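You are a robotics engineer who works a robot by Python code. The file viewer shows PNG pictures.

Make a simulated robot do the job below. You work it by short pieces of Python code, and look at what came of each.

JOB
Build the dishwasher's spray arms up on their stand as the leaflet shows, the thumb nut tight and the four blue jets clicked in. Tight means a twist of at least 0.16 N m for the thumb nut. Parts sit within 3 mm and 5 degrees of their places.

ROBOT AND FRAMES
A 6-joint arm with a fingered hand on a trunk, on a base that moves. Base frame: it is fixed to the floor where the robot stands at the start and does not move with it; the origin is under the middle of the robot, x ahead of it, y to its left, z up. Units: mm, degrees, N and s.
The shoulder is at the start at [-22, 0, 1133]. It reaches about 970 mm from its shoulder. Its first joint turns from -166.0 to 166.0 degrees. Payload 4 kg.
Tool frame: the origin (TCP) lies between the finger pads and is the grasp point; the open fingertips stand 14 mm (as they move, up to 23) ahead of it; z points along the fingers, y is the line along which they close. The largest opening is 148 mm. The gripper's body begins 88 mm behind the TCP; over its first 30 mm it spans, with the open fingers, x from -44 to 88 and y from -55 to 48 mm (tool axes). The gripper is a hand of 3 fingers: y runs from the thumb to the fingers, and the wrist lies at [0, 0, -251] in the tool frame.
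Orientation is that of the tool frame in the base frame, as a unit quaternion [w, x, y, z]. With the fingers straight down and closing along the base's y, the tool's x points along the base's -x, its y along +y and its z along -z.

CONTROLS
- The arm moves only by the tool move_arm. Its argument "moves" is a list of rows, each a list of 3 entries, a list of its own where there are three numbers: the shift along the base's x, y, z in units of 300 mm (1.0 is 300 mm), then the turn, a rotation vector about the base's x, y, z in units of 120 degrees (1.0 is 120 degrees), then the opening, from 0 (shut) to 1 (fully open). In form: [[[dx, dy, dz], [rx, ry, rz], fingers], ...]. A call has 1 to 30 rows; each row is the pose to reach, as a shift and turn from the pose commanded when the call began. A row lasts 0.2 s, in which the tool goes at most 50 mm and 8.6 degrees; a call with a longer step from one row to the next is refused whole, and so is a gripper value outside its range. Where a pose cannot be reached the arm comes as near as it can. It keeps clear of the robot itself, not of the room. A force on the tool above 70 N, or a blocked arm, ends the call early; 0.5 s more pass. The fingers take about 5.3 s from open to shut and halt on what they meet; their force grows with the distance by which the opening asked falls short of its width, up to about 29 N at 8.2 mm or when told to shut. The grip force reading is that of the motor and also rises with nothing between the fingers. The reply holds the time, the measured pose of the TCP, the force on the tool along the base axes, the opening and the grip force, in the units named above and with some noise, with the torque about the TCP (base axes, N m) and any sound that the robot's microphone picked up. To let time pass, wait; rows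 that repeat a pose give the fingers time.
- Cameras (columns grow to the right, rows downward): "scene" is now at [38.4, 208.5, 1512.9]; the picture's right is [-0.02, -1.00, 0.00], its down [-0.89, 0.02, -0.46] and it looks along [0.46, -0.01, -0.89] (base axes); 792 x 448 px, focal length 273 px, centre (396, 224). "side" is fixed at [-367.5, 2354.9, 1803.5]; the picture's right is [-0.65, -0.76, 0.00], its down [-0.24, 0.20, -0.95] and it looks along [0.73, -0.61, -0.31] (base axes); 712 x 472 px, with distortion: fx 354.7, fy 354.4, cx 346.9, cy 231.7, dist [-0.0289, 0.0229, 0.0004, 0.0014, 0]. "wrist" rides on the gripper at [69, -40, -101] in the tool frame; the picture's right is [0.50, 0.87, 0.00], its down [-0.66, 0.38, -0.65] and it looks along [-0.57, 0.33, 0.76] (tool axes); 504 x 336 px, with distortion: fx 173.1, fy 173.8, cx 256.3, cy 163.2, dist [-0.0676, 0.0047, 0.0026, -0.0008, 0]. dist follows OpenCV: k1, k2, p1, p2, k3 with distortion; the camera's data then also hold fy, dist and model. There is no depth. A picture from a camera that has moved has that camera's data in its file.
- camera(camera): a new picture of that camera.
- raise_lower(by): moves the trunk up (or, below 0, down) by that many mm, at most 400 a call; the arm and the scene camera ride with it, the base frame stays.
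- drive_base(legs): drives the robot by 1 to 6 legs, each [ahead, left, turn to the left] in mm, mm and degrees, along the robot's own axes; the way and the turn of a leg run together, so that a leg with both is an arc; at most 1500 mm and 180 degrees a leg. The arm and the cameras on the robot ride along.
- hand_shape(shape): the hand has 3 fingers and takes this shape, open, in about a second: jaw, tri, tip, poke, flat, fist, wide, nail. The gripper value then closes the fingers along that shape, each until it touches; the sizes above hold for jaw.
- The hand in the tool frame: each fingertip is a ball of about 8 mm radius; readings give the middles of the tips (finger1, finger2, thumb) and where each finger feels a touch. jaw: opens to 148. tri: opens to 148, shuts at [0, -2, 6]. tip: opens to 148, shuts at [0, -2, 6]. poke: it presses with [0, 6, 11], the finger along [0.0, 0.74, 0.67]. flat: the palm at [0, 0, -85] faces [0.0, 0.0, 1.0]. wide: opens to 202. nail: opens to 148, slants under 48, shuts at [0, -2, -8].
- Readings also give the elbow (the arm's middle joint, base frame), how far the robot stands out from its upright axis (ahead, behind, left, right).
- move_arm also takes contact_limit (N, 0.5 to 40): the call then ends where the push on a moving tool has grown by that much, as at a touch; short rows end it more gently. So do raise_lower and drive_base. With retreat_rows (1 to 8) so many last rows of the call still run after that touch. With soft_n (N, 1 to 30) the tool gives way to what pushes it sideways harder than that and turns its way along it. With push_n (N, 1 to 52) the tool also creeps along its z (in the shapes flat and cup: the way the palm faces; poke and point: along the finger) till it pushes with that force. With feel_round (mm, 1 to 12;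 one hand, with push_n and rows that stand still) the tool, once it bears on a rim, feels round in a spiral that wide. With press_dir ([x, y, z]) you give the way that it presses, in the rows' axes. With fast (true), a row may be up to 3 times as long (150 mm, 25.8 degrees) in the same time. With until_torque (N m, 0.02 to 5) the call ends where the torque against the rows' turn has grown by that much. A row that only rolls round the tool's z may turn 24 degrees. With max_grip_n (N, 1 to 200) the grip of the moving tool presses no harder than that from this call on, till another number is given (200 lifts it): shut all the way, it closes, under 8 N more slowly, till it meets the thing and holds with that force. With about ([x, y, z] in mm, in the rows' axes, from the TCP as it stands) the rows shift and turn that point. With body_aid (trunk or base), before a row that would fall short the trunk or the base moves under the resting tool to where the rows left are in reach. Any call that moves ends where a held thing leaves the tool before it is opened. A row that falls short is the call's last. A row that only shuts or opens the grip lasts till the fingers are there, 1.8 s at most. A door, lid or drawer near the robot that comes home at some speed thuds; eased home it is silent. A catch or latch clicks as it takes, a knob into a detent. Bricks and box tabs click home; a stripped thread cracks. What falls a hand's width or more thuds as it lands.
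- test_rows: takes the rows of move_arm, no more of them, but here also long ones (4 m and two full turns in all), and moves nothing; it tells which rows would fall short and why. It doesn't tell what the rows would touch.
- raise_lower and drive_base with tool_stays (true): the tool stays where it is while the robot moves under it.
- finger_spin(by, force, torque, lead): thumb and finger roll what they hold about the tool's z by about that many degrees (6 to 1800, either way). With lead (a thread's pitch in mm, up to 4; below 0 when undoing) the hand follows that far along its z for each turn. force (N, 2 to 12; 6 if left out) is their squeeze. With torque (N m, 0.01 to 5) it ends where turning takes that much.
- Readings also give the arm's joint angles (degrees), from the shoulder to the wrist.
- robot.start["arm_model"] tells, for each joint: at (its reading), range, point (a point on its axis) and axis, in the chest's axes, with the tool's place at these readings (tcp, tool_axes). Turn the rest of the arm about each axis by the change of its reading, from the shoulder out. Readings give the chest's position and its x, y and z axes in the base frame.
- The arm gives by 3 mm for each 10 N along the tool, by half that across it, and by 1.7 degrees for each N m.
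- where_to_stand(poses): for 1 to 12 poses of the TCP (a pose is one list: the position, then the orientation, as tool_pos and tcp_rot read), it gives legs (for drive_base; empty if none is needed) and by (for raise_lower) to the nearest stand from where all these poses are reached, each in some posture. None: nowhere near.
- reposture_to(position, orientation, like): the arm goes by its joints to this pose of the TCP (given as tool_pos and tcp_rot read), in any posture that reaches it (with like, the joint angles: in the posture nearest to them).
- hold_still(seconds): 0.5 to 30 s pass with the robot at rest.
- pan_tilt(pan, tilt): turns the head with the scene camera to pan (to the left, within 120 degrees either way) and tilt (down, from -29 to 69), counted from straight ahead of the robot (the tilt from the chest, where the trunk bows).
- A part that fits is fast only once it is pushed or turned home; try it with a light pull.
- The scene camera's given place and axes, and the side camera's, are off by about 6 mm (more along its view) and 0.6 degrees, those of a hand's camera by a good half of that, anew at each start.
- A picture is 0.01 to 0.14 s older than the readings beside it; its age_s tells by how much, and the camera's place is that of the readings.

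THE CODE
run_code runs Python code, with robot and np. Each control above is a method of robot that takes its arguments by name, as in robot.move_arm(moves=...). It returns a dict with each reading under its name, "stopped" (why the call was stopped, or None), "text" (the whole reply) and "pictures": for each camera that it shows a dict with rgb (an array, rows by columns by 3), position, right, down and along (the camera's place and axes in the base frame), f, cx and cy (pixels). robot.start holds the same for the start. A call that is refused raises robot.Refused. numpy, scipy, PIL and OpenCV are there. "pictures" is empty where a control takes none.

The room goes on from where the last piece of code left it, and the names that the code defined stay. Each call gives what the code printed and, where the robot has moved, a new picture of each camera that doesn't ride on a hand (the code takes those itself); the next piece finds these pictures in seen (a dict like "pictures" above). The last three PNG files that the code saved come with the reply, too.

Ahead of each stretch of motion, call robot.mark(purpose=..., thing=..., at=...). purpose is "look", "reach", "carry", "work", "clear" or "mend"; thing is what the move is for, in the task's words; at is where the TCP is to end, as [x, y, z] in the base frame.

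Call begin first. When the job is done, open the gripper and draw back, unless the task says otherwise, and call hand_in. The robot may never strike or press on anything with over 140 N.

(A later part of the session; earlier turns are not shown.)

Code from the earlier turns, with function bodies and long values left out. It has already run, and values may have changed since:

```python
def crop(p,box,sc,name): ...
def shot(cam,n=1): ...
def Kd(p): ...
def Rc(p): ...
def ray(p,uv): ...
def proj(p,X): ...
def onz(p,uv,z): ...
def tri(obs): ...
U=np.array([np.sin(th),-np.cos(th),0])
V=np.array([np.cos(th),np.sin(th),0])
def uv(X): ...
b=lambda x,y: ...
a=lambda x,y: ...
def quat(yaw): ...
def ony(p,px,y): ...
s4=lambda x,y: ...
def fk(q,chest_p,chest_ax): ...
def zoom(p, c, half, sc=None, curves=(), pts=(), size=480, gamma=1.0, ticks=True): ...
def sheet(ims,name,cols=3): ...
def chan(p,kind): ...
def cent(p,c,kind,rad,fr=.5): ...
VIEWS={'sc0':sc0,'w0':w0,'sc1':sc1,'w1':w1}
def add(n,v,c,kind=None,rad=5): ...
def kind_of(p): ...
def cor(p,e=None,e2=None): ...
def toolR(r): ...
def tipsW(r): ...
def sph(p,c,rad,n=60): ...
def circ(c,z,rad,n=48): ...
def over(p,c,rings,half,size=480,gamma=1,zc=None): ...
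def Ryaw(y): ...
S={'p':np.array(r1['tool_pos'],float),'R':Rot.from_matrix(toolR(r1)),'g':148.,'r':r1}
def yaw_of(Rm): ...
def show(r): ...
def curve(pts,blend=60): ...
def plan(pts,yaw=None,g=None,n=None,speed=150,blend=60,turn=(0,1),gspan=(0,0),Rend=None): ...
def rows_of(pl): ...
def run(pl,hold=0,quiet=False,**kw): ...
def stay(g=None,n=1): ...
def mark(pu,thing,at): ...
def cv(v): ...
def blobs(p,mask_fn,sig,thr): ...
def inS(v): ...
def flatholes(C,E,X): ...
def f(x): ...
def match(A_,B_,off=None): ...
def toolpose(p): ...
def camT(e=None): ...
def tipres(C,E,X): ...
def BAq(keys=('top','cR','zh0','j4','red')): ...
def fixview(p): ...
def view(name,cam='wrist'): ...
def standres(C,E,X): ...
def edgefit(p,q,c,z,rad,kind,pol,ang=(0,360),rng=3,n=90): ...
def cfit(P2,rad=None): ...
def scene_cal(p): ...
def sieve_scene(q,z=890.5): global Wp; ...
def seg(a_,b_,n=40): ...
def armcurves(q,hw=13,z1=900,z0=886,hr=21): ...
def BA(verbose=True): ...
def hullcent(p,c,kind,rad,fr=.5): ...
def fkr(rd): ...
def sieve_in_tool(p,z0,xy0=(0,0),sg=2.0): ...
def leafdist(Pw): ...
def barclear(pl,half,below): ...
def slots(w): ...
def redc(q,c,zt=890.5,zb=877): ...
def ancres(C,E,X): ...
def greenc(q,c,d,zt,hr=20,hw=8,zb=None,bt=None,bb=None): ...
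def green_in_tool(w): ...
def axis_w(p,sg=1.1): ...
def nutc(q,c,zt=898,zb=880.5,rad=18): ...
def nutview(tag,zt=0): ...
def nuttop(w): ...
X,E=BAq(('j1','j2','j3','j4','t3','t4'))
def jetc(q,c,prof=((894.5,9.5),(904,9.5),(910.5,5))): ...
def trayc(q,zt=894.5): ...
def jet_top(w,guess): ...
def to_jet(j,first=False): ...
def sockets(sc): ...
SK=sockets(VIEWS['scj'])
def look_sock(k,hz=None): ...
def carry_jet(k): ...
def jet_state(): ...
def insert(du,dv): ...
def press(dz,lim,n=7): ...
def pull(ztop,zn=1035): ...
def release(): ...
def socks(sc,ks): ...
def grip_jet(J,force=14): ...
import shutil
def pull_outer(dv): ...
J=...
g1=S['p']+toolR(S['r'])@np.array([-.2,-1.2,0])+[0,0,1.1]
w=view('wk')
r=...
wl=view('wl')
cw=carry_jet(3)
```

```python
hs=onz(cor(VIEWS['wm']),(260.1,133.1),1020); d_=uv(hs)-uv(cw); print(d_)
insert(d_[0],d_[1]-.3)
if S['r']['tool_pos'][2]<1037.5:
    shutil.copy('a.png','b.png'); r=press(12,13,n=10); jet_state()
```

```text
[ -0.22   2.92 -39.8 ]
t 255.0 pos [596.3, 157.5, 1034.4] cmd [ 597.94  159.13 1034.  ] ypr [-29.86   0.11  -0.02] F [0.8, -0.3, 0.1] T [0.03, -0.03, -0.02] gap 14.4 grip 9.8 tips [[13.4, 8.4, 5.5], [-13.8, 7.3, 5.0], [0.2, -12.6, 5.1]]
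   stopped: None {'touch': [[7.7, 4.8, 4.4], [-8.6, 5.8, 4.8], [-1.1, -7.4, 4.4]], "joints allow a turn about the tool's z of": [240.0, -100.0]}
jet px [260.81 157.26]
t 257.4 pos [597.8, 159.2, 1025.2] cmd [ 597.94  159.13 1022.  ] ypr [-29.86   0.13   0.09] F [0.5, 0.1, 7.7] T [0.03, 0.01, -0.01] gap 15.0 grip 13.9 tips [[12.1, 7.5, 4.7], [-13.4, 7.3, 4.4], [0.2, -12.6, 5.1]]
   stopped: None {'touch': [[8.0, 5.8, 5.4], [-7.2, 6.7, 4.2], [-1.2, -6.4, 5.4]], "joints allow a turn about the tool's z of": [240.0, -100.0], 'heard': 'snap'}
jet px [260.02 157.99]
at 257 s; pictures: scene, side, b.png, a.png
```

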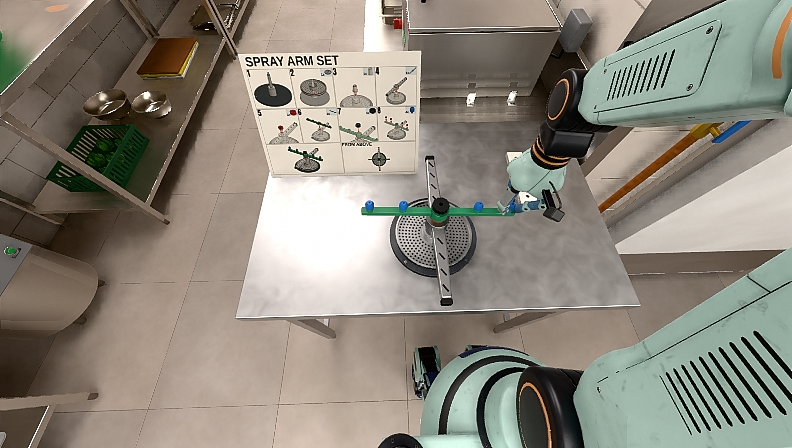

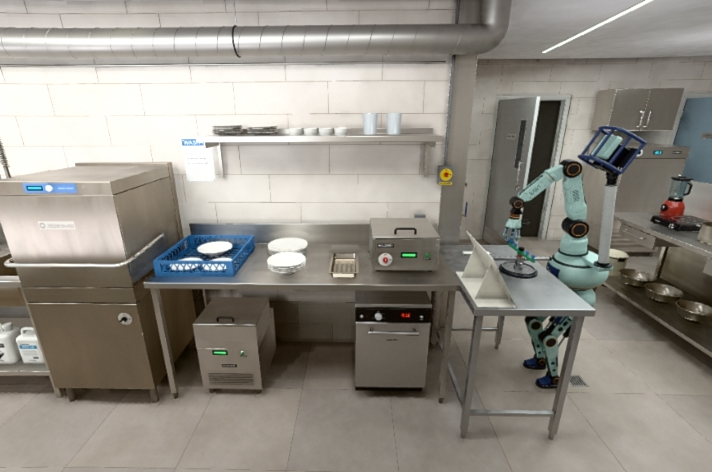

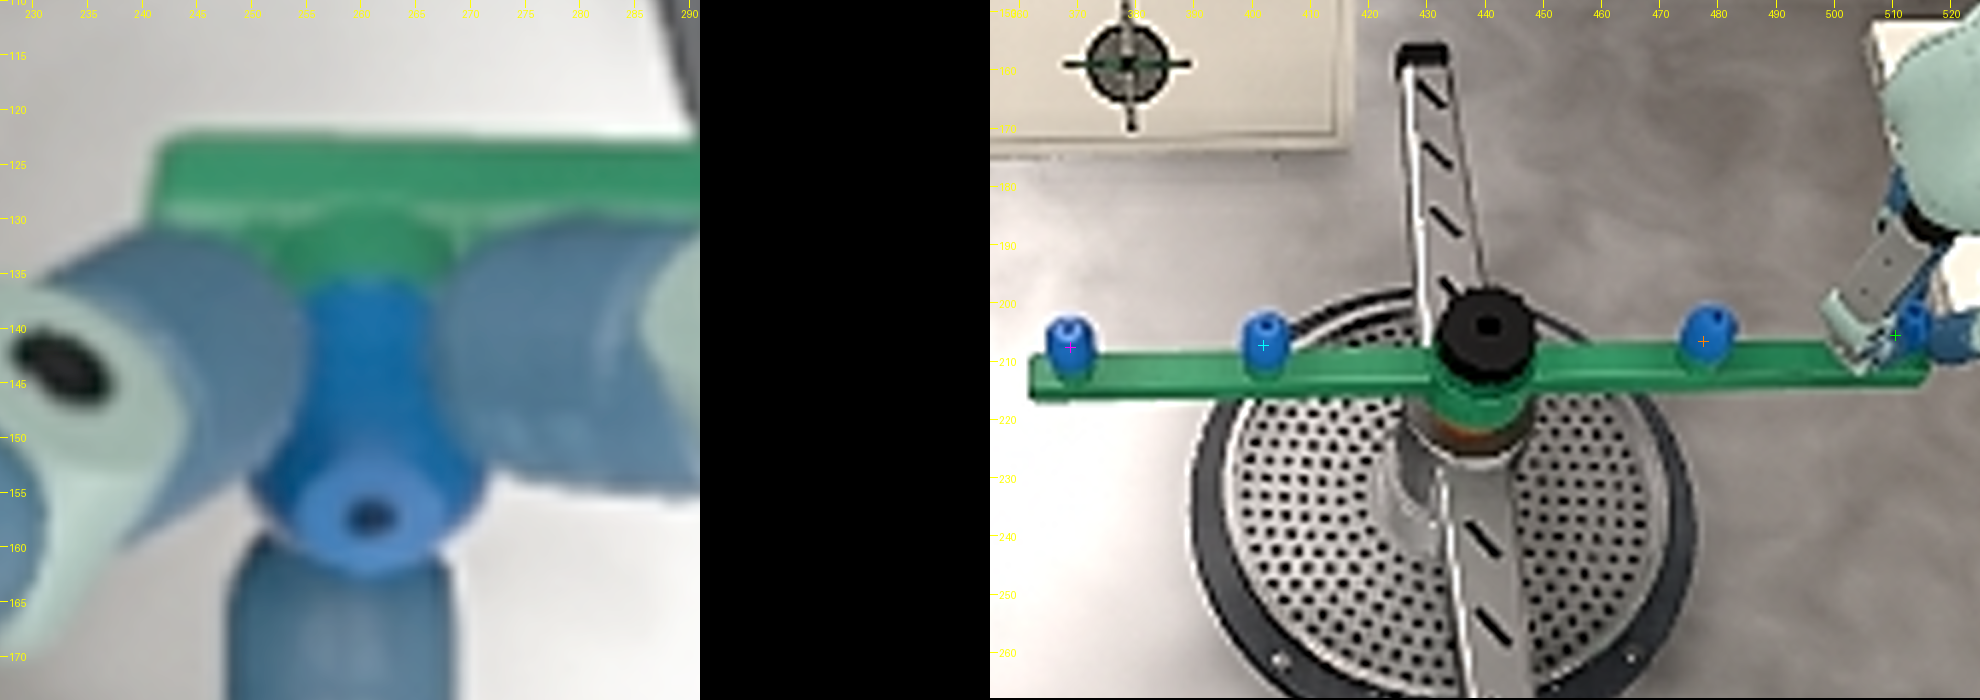

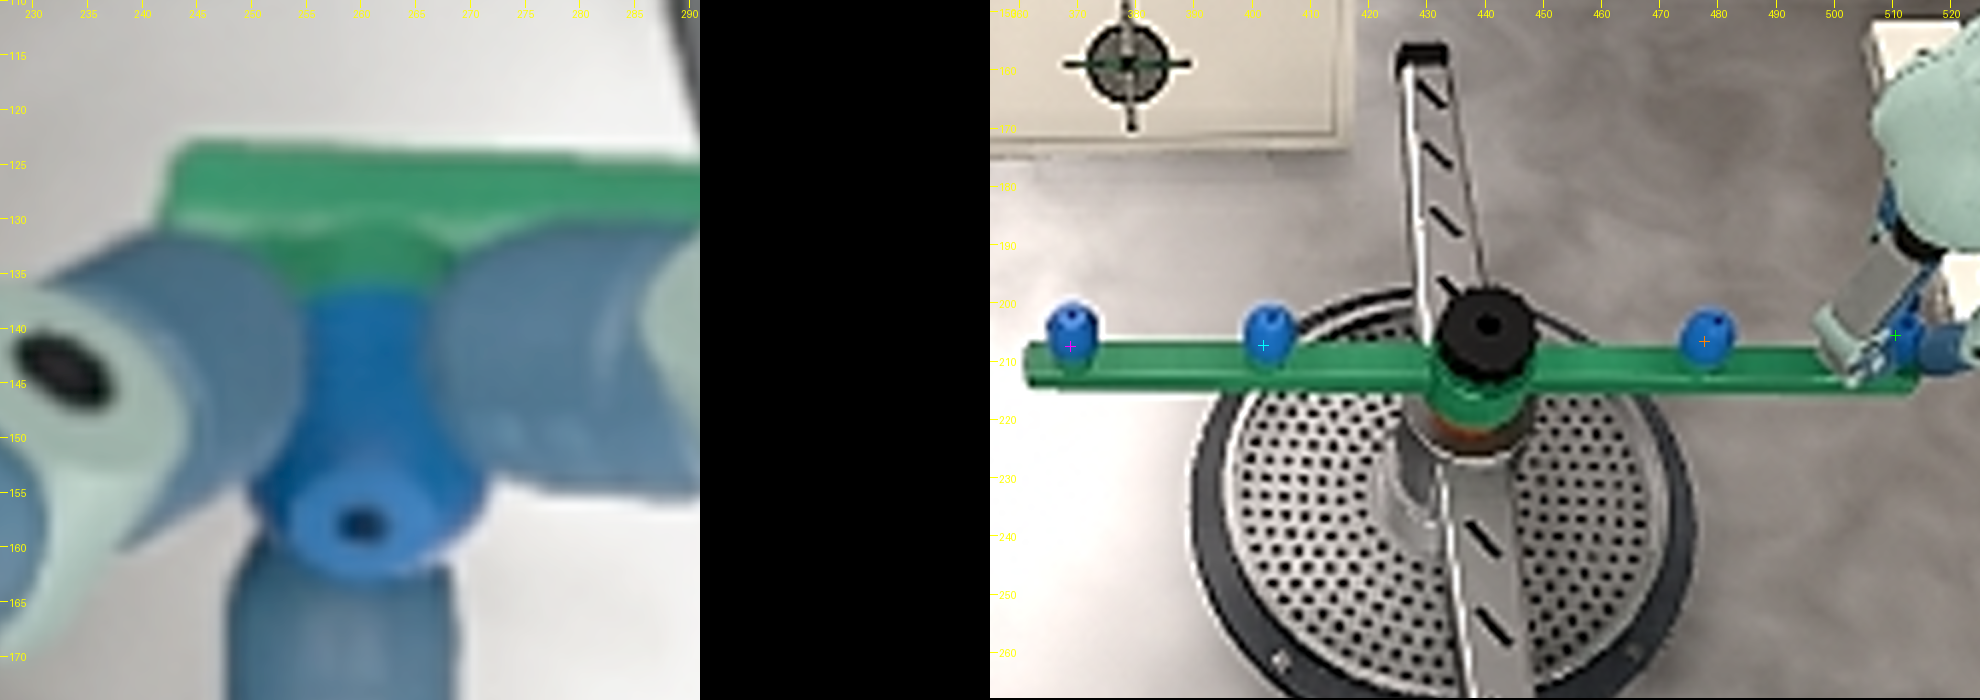

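```python
if pull_outer(0):
    release()
    p0=S['p']; goal=np.r_[(385*U+490*V)[:2],1170]
    mark('clear','finished spray arm set',goal)
    r=run(plan([[p0[0],p0[1],1100],goal],g=148,gspan=(.22,.3),n=11,blend=35))
    r=run(stay(148,2))
    wf=view('wf'); scf=view('scf','scene'); qs=scene_cal(scf); print(qs['shift'])
    s2=np.array([uv(onz(qs,cent(scf,c,'dark',4.5),969)) for c in [(430.5,164),(431.7,174.5),(433,186),(439.6,240.5),(441.5,255.5),(443.2,271.3),(445,287.3)]]); print('steel arm yaw',np.degrees(np.polyfit(s2[:,1],s2[:,0],1)[0]))
    js=np.array([uv(onz(qs,hullcent(scf,proj(qs,np.r_[x[:2],1027.4]),'blue',8),1027.4)) for x in SK]); print(js,'green yaw',np.degrees(np.polyfit(js[:,0],js[:,1],1)[0]))
    print('strainer',sieve_scene(qs,895.7))
    zoom(scf,(440,230),(100,85),sc=6).save('a.png'); zoom(wf,(252,168),(252,168),sc=3).save('c.png')
```

```text
t 258.4 pos [596.3, 157.7, 1037.6] cmd [ 597.94  159.13 1037.  ] ypr [-29.86   0.11  -0.02] F [-1.0, 1.2, -0.7] T [0.01, 0.04, -0.04] gap 14.1 grip 10.2 tips [[12.8, 8.5, 5.8], [-13.2, 8.3, 5.2], [0.2, -12.6, 5.1]]
   stopped: None {'touch': [[7.2, 6.6, 4.5], [-7.5, 5.9, 4.7], [-1.3, -6.3, 4.8]], "joints allow a turn about the tool's z of": [240.0, -100.0]}
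t 260.0 pos [595.6, 157.2, 1042.1] cmd [ 595.6  157.2 1042.1] ypr [-29.86   0.23  -0.04] F [-2.6, 1.4, -1.4] T [0.01, -0.02, -0.02] gap 14.8 grip 13.8 tips [[13.1, 7.9, 4.2], [-13.2, 8.3, 5.2], [-0.3, -10.8, 4.9]]
   stopped: stopped in row 6: the force on the tool changed by as much as was asked; the commanded pose now lies on the row's line, as far along as the tool got {'touch': [[7.9, 5.7, 4.6], [-8.1, 7.8, 4.9], [-0.7, -6.0, 5.1]], "joints allow a turn about the tool's z of": [240.0, -100.0], 'stopped in row 6': "the force on the tool changed by as much as was asked; the commanded pose now lies on the row's line, as far along as the tool got"}
jet px [262.4  157.71]
t 261.1 pos [596.3, 156.8, 1034.5] cmd [ 597.94  159.13 1035.  ] ypr [-29.86   0.11  -0.02] F [-3.0, 1.4, -0.5] T [-0.01, 0.02, -0.02] gap 13.9 grip 12.9 tips [[13.1, 7.9, 4.2], [-13.2, 8.3, 5.2], [-0.9, -12.2, 4.6]]
   stopped: None {'touch': [[7.9, 5.7, 4.6], [-7.3, 7.0, 4.5], [-0.8, -5.8, 5.1]], "joints allow a turn about the tool's z of": [240.0, -100.0]}
t 262.1 pos [596.7, 156.3, 1034.8] cmd [ 597.94  159.13 1035.  ] ypr [-29.86   0.11  -0.02] F [-0.5, 0.2, -0.8] T [0.03, 0.01, -0.04] gap 31.8 grip 0.1 tips [[20.2, 12.2, 6.0], [-20.0, 11.6, 4.4], [-0.1, -23.5, 5.9]]
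   stopped: None {'mean force': [-0.61, 0.45, -0.17], "joints allow a turn about the tool's z of": [240.0, -100.0]}
jet px after release [262.61 156.89]
t 264.5 pos [611.8, 109.8, 1170.2] cmd [ 613.03  111.88 1170.  ] ypr [-29.86   0.11  -0.02] F [0.1, -0.3, 0.1] T [-0.02, 0.02, 0.0] gap 147.6 grip 0.1 tips [[70.9, 41.0, 6.0], [-71.9, 41.3, 6.1], [0.3, -82.0, 5.9]]
   stopped: None {"joints allow a turn about the tool's z of": [240.0, -90.0]}
t 265.0 pos [611.8, 110.0, 1170.0] cmd [ 613.03  111.88 1170.  ] ypr [-29.86   0.11  -0.02] F [0.1, 0.0, 0.5] T [0.0, 0.0, -0.01] gap 147.6 grip 0.1 tips [[70.9, 41.0, 6.0], [-71.9, 41.3, 6.1], [0.3, -82.0, 5.9]]
   stopped: None {'mean force': [-0.03, -0.12, 0.53], "joints allow a turn about the tool's z of": [240.0, -90.0]}
[-0.03 -0.  ]
steel arm yaw -0.1058664168665098
[[  41.57  512.93 1027.4 ]
 [ 111.24  512.93 1027.4 ]
 [ 270.6   512.84 1027.4 ]
 [ 340.35  512.52 1027.4 ]] green yaw -0.06822900833852016
strainer [483.85 259.5   35.86   8.14]
at 265 s; pictures: scene, side, b.png, a.png, c.png
```

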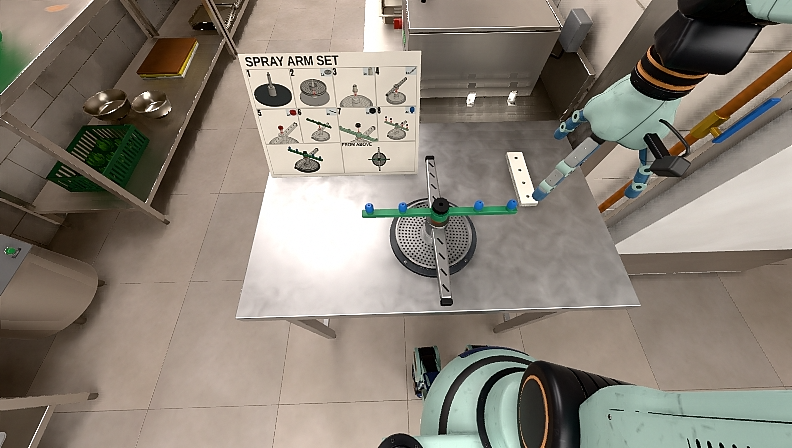

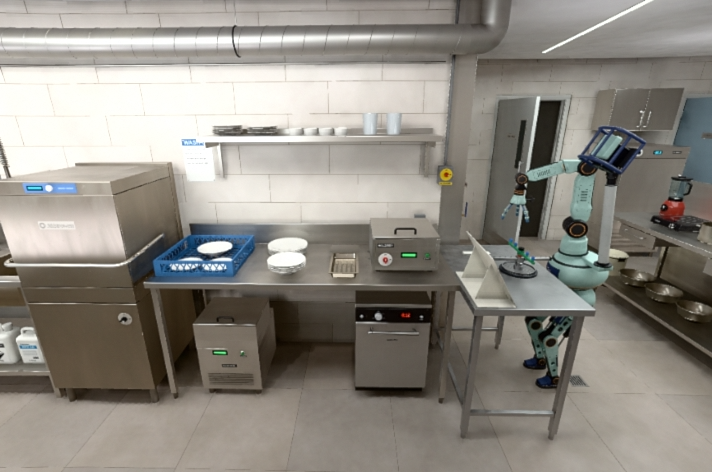

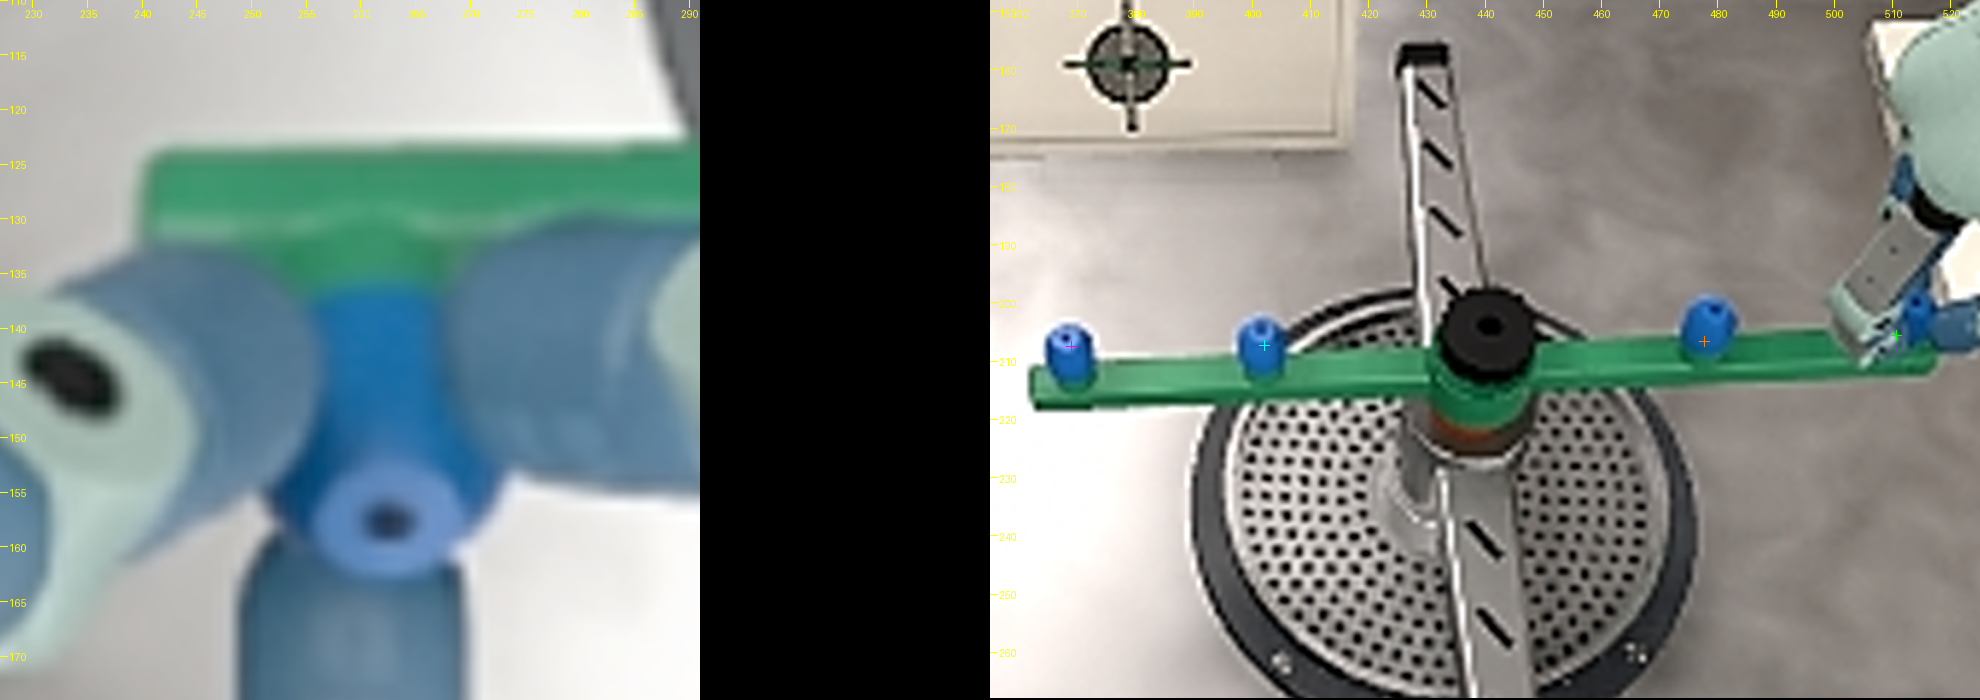

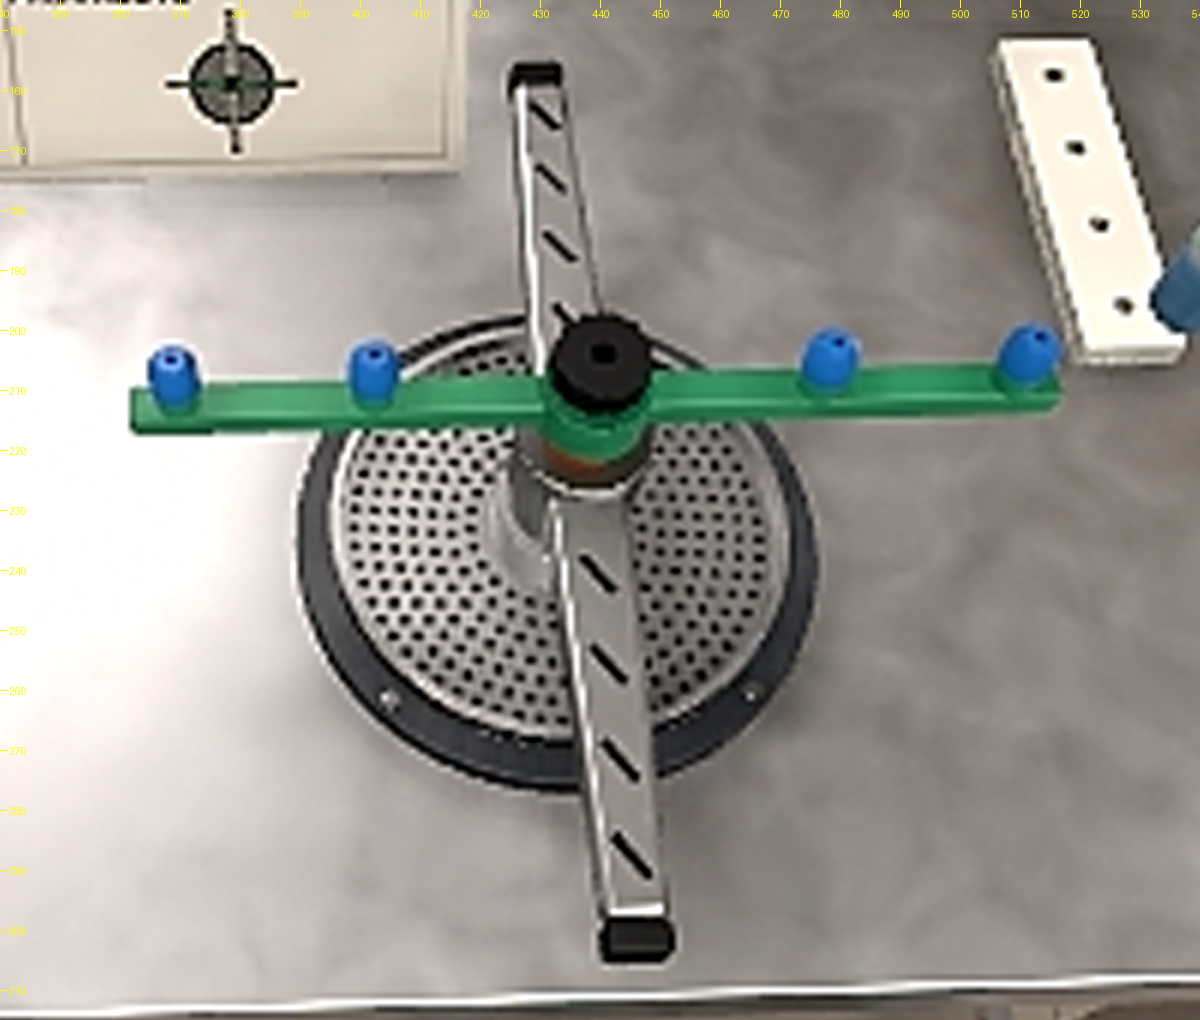

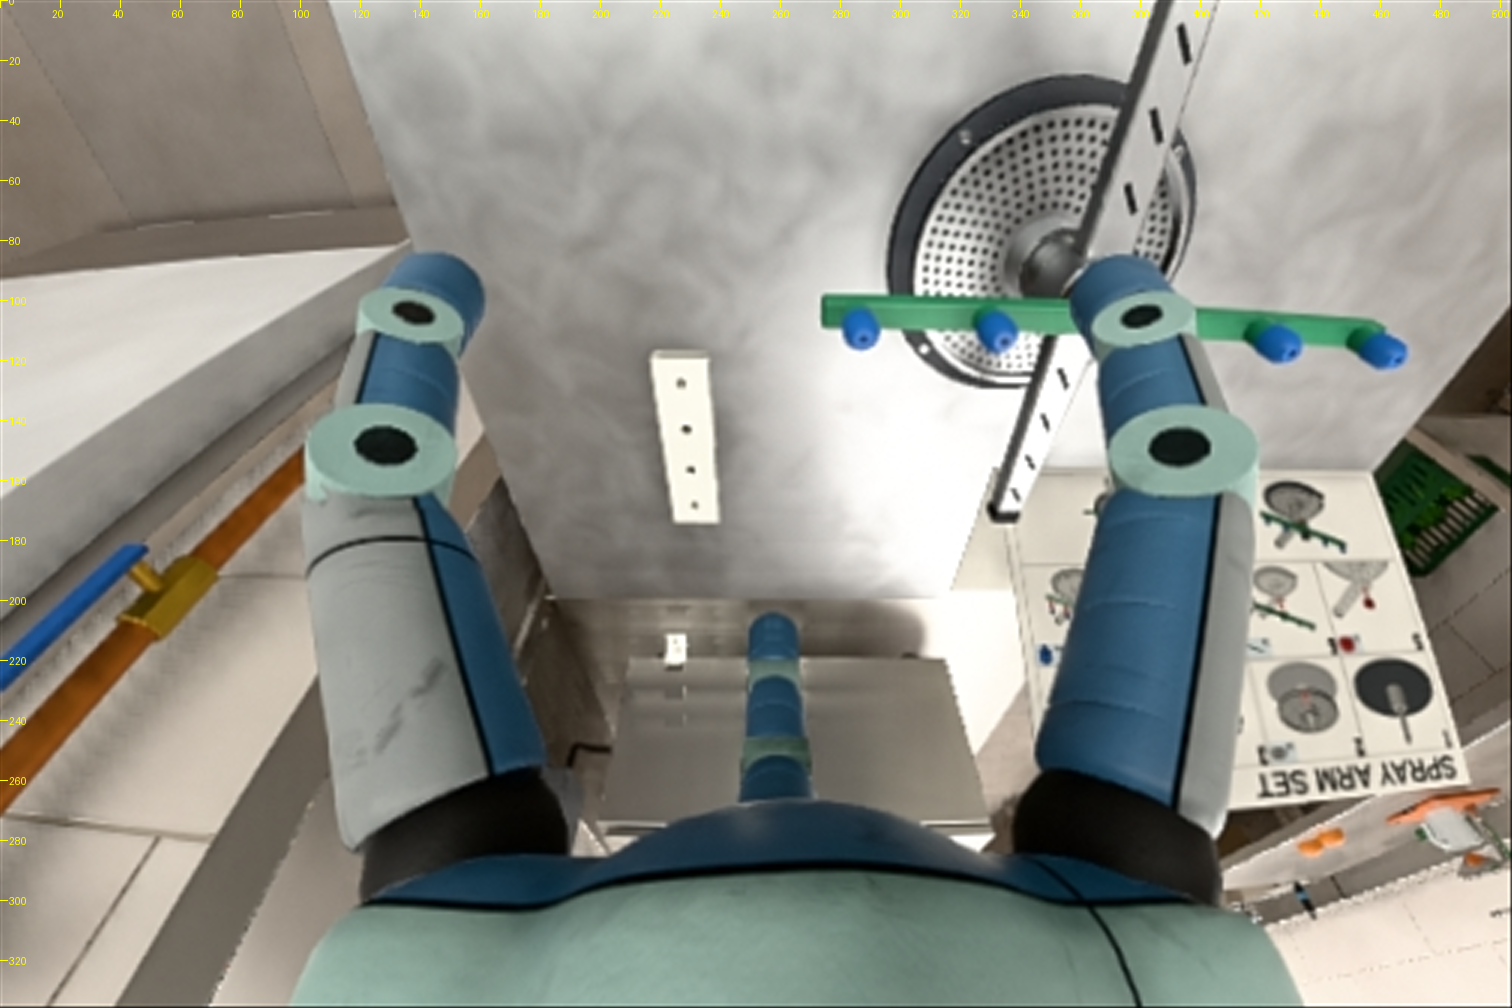

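```python
for cs_,cw_ in [((368.3,204.7),(466,118.3)),((402.2,203.8),(430.7,116.3)),((479.7,201.8),(334.3,113.3)),((513.2,201),(287.3,112.5))]:
    P_,e_=tri([(qs,cent(scf,cs_,'darkG',2.2)),(cor(wf),cent(wf,cw_,'darkG',2.2))]); print(uv(P_),e_)
print(axis_w(wf,.9),[X[k][2].round(1) for k in ('sFR','sFL')])
```

```text
[  41.55  515.01 1036.71] [array([0. , 0.2]), array([-0. ,  0.2])]
[ 111.51  515.14 1036.65] [array([0. , 0.2]), array([-0. ,  0.2])]
[ 271.47  514.88 1036.98] [array([0., 0.]), array([0., 0.])]
[ 341.36  515.08 1036.6 ] [array([-0., -0.]), array([-0., -0.])]
(array([484.13, 259.06, 895.52]), np.float64(0.16268393071212017)) [np.float64(892.6), np.float64(892.6)]
at 265 s; pictures: none, as the robot has not moved
```

Request:
hand_in()

```text
Handed in.
```

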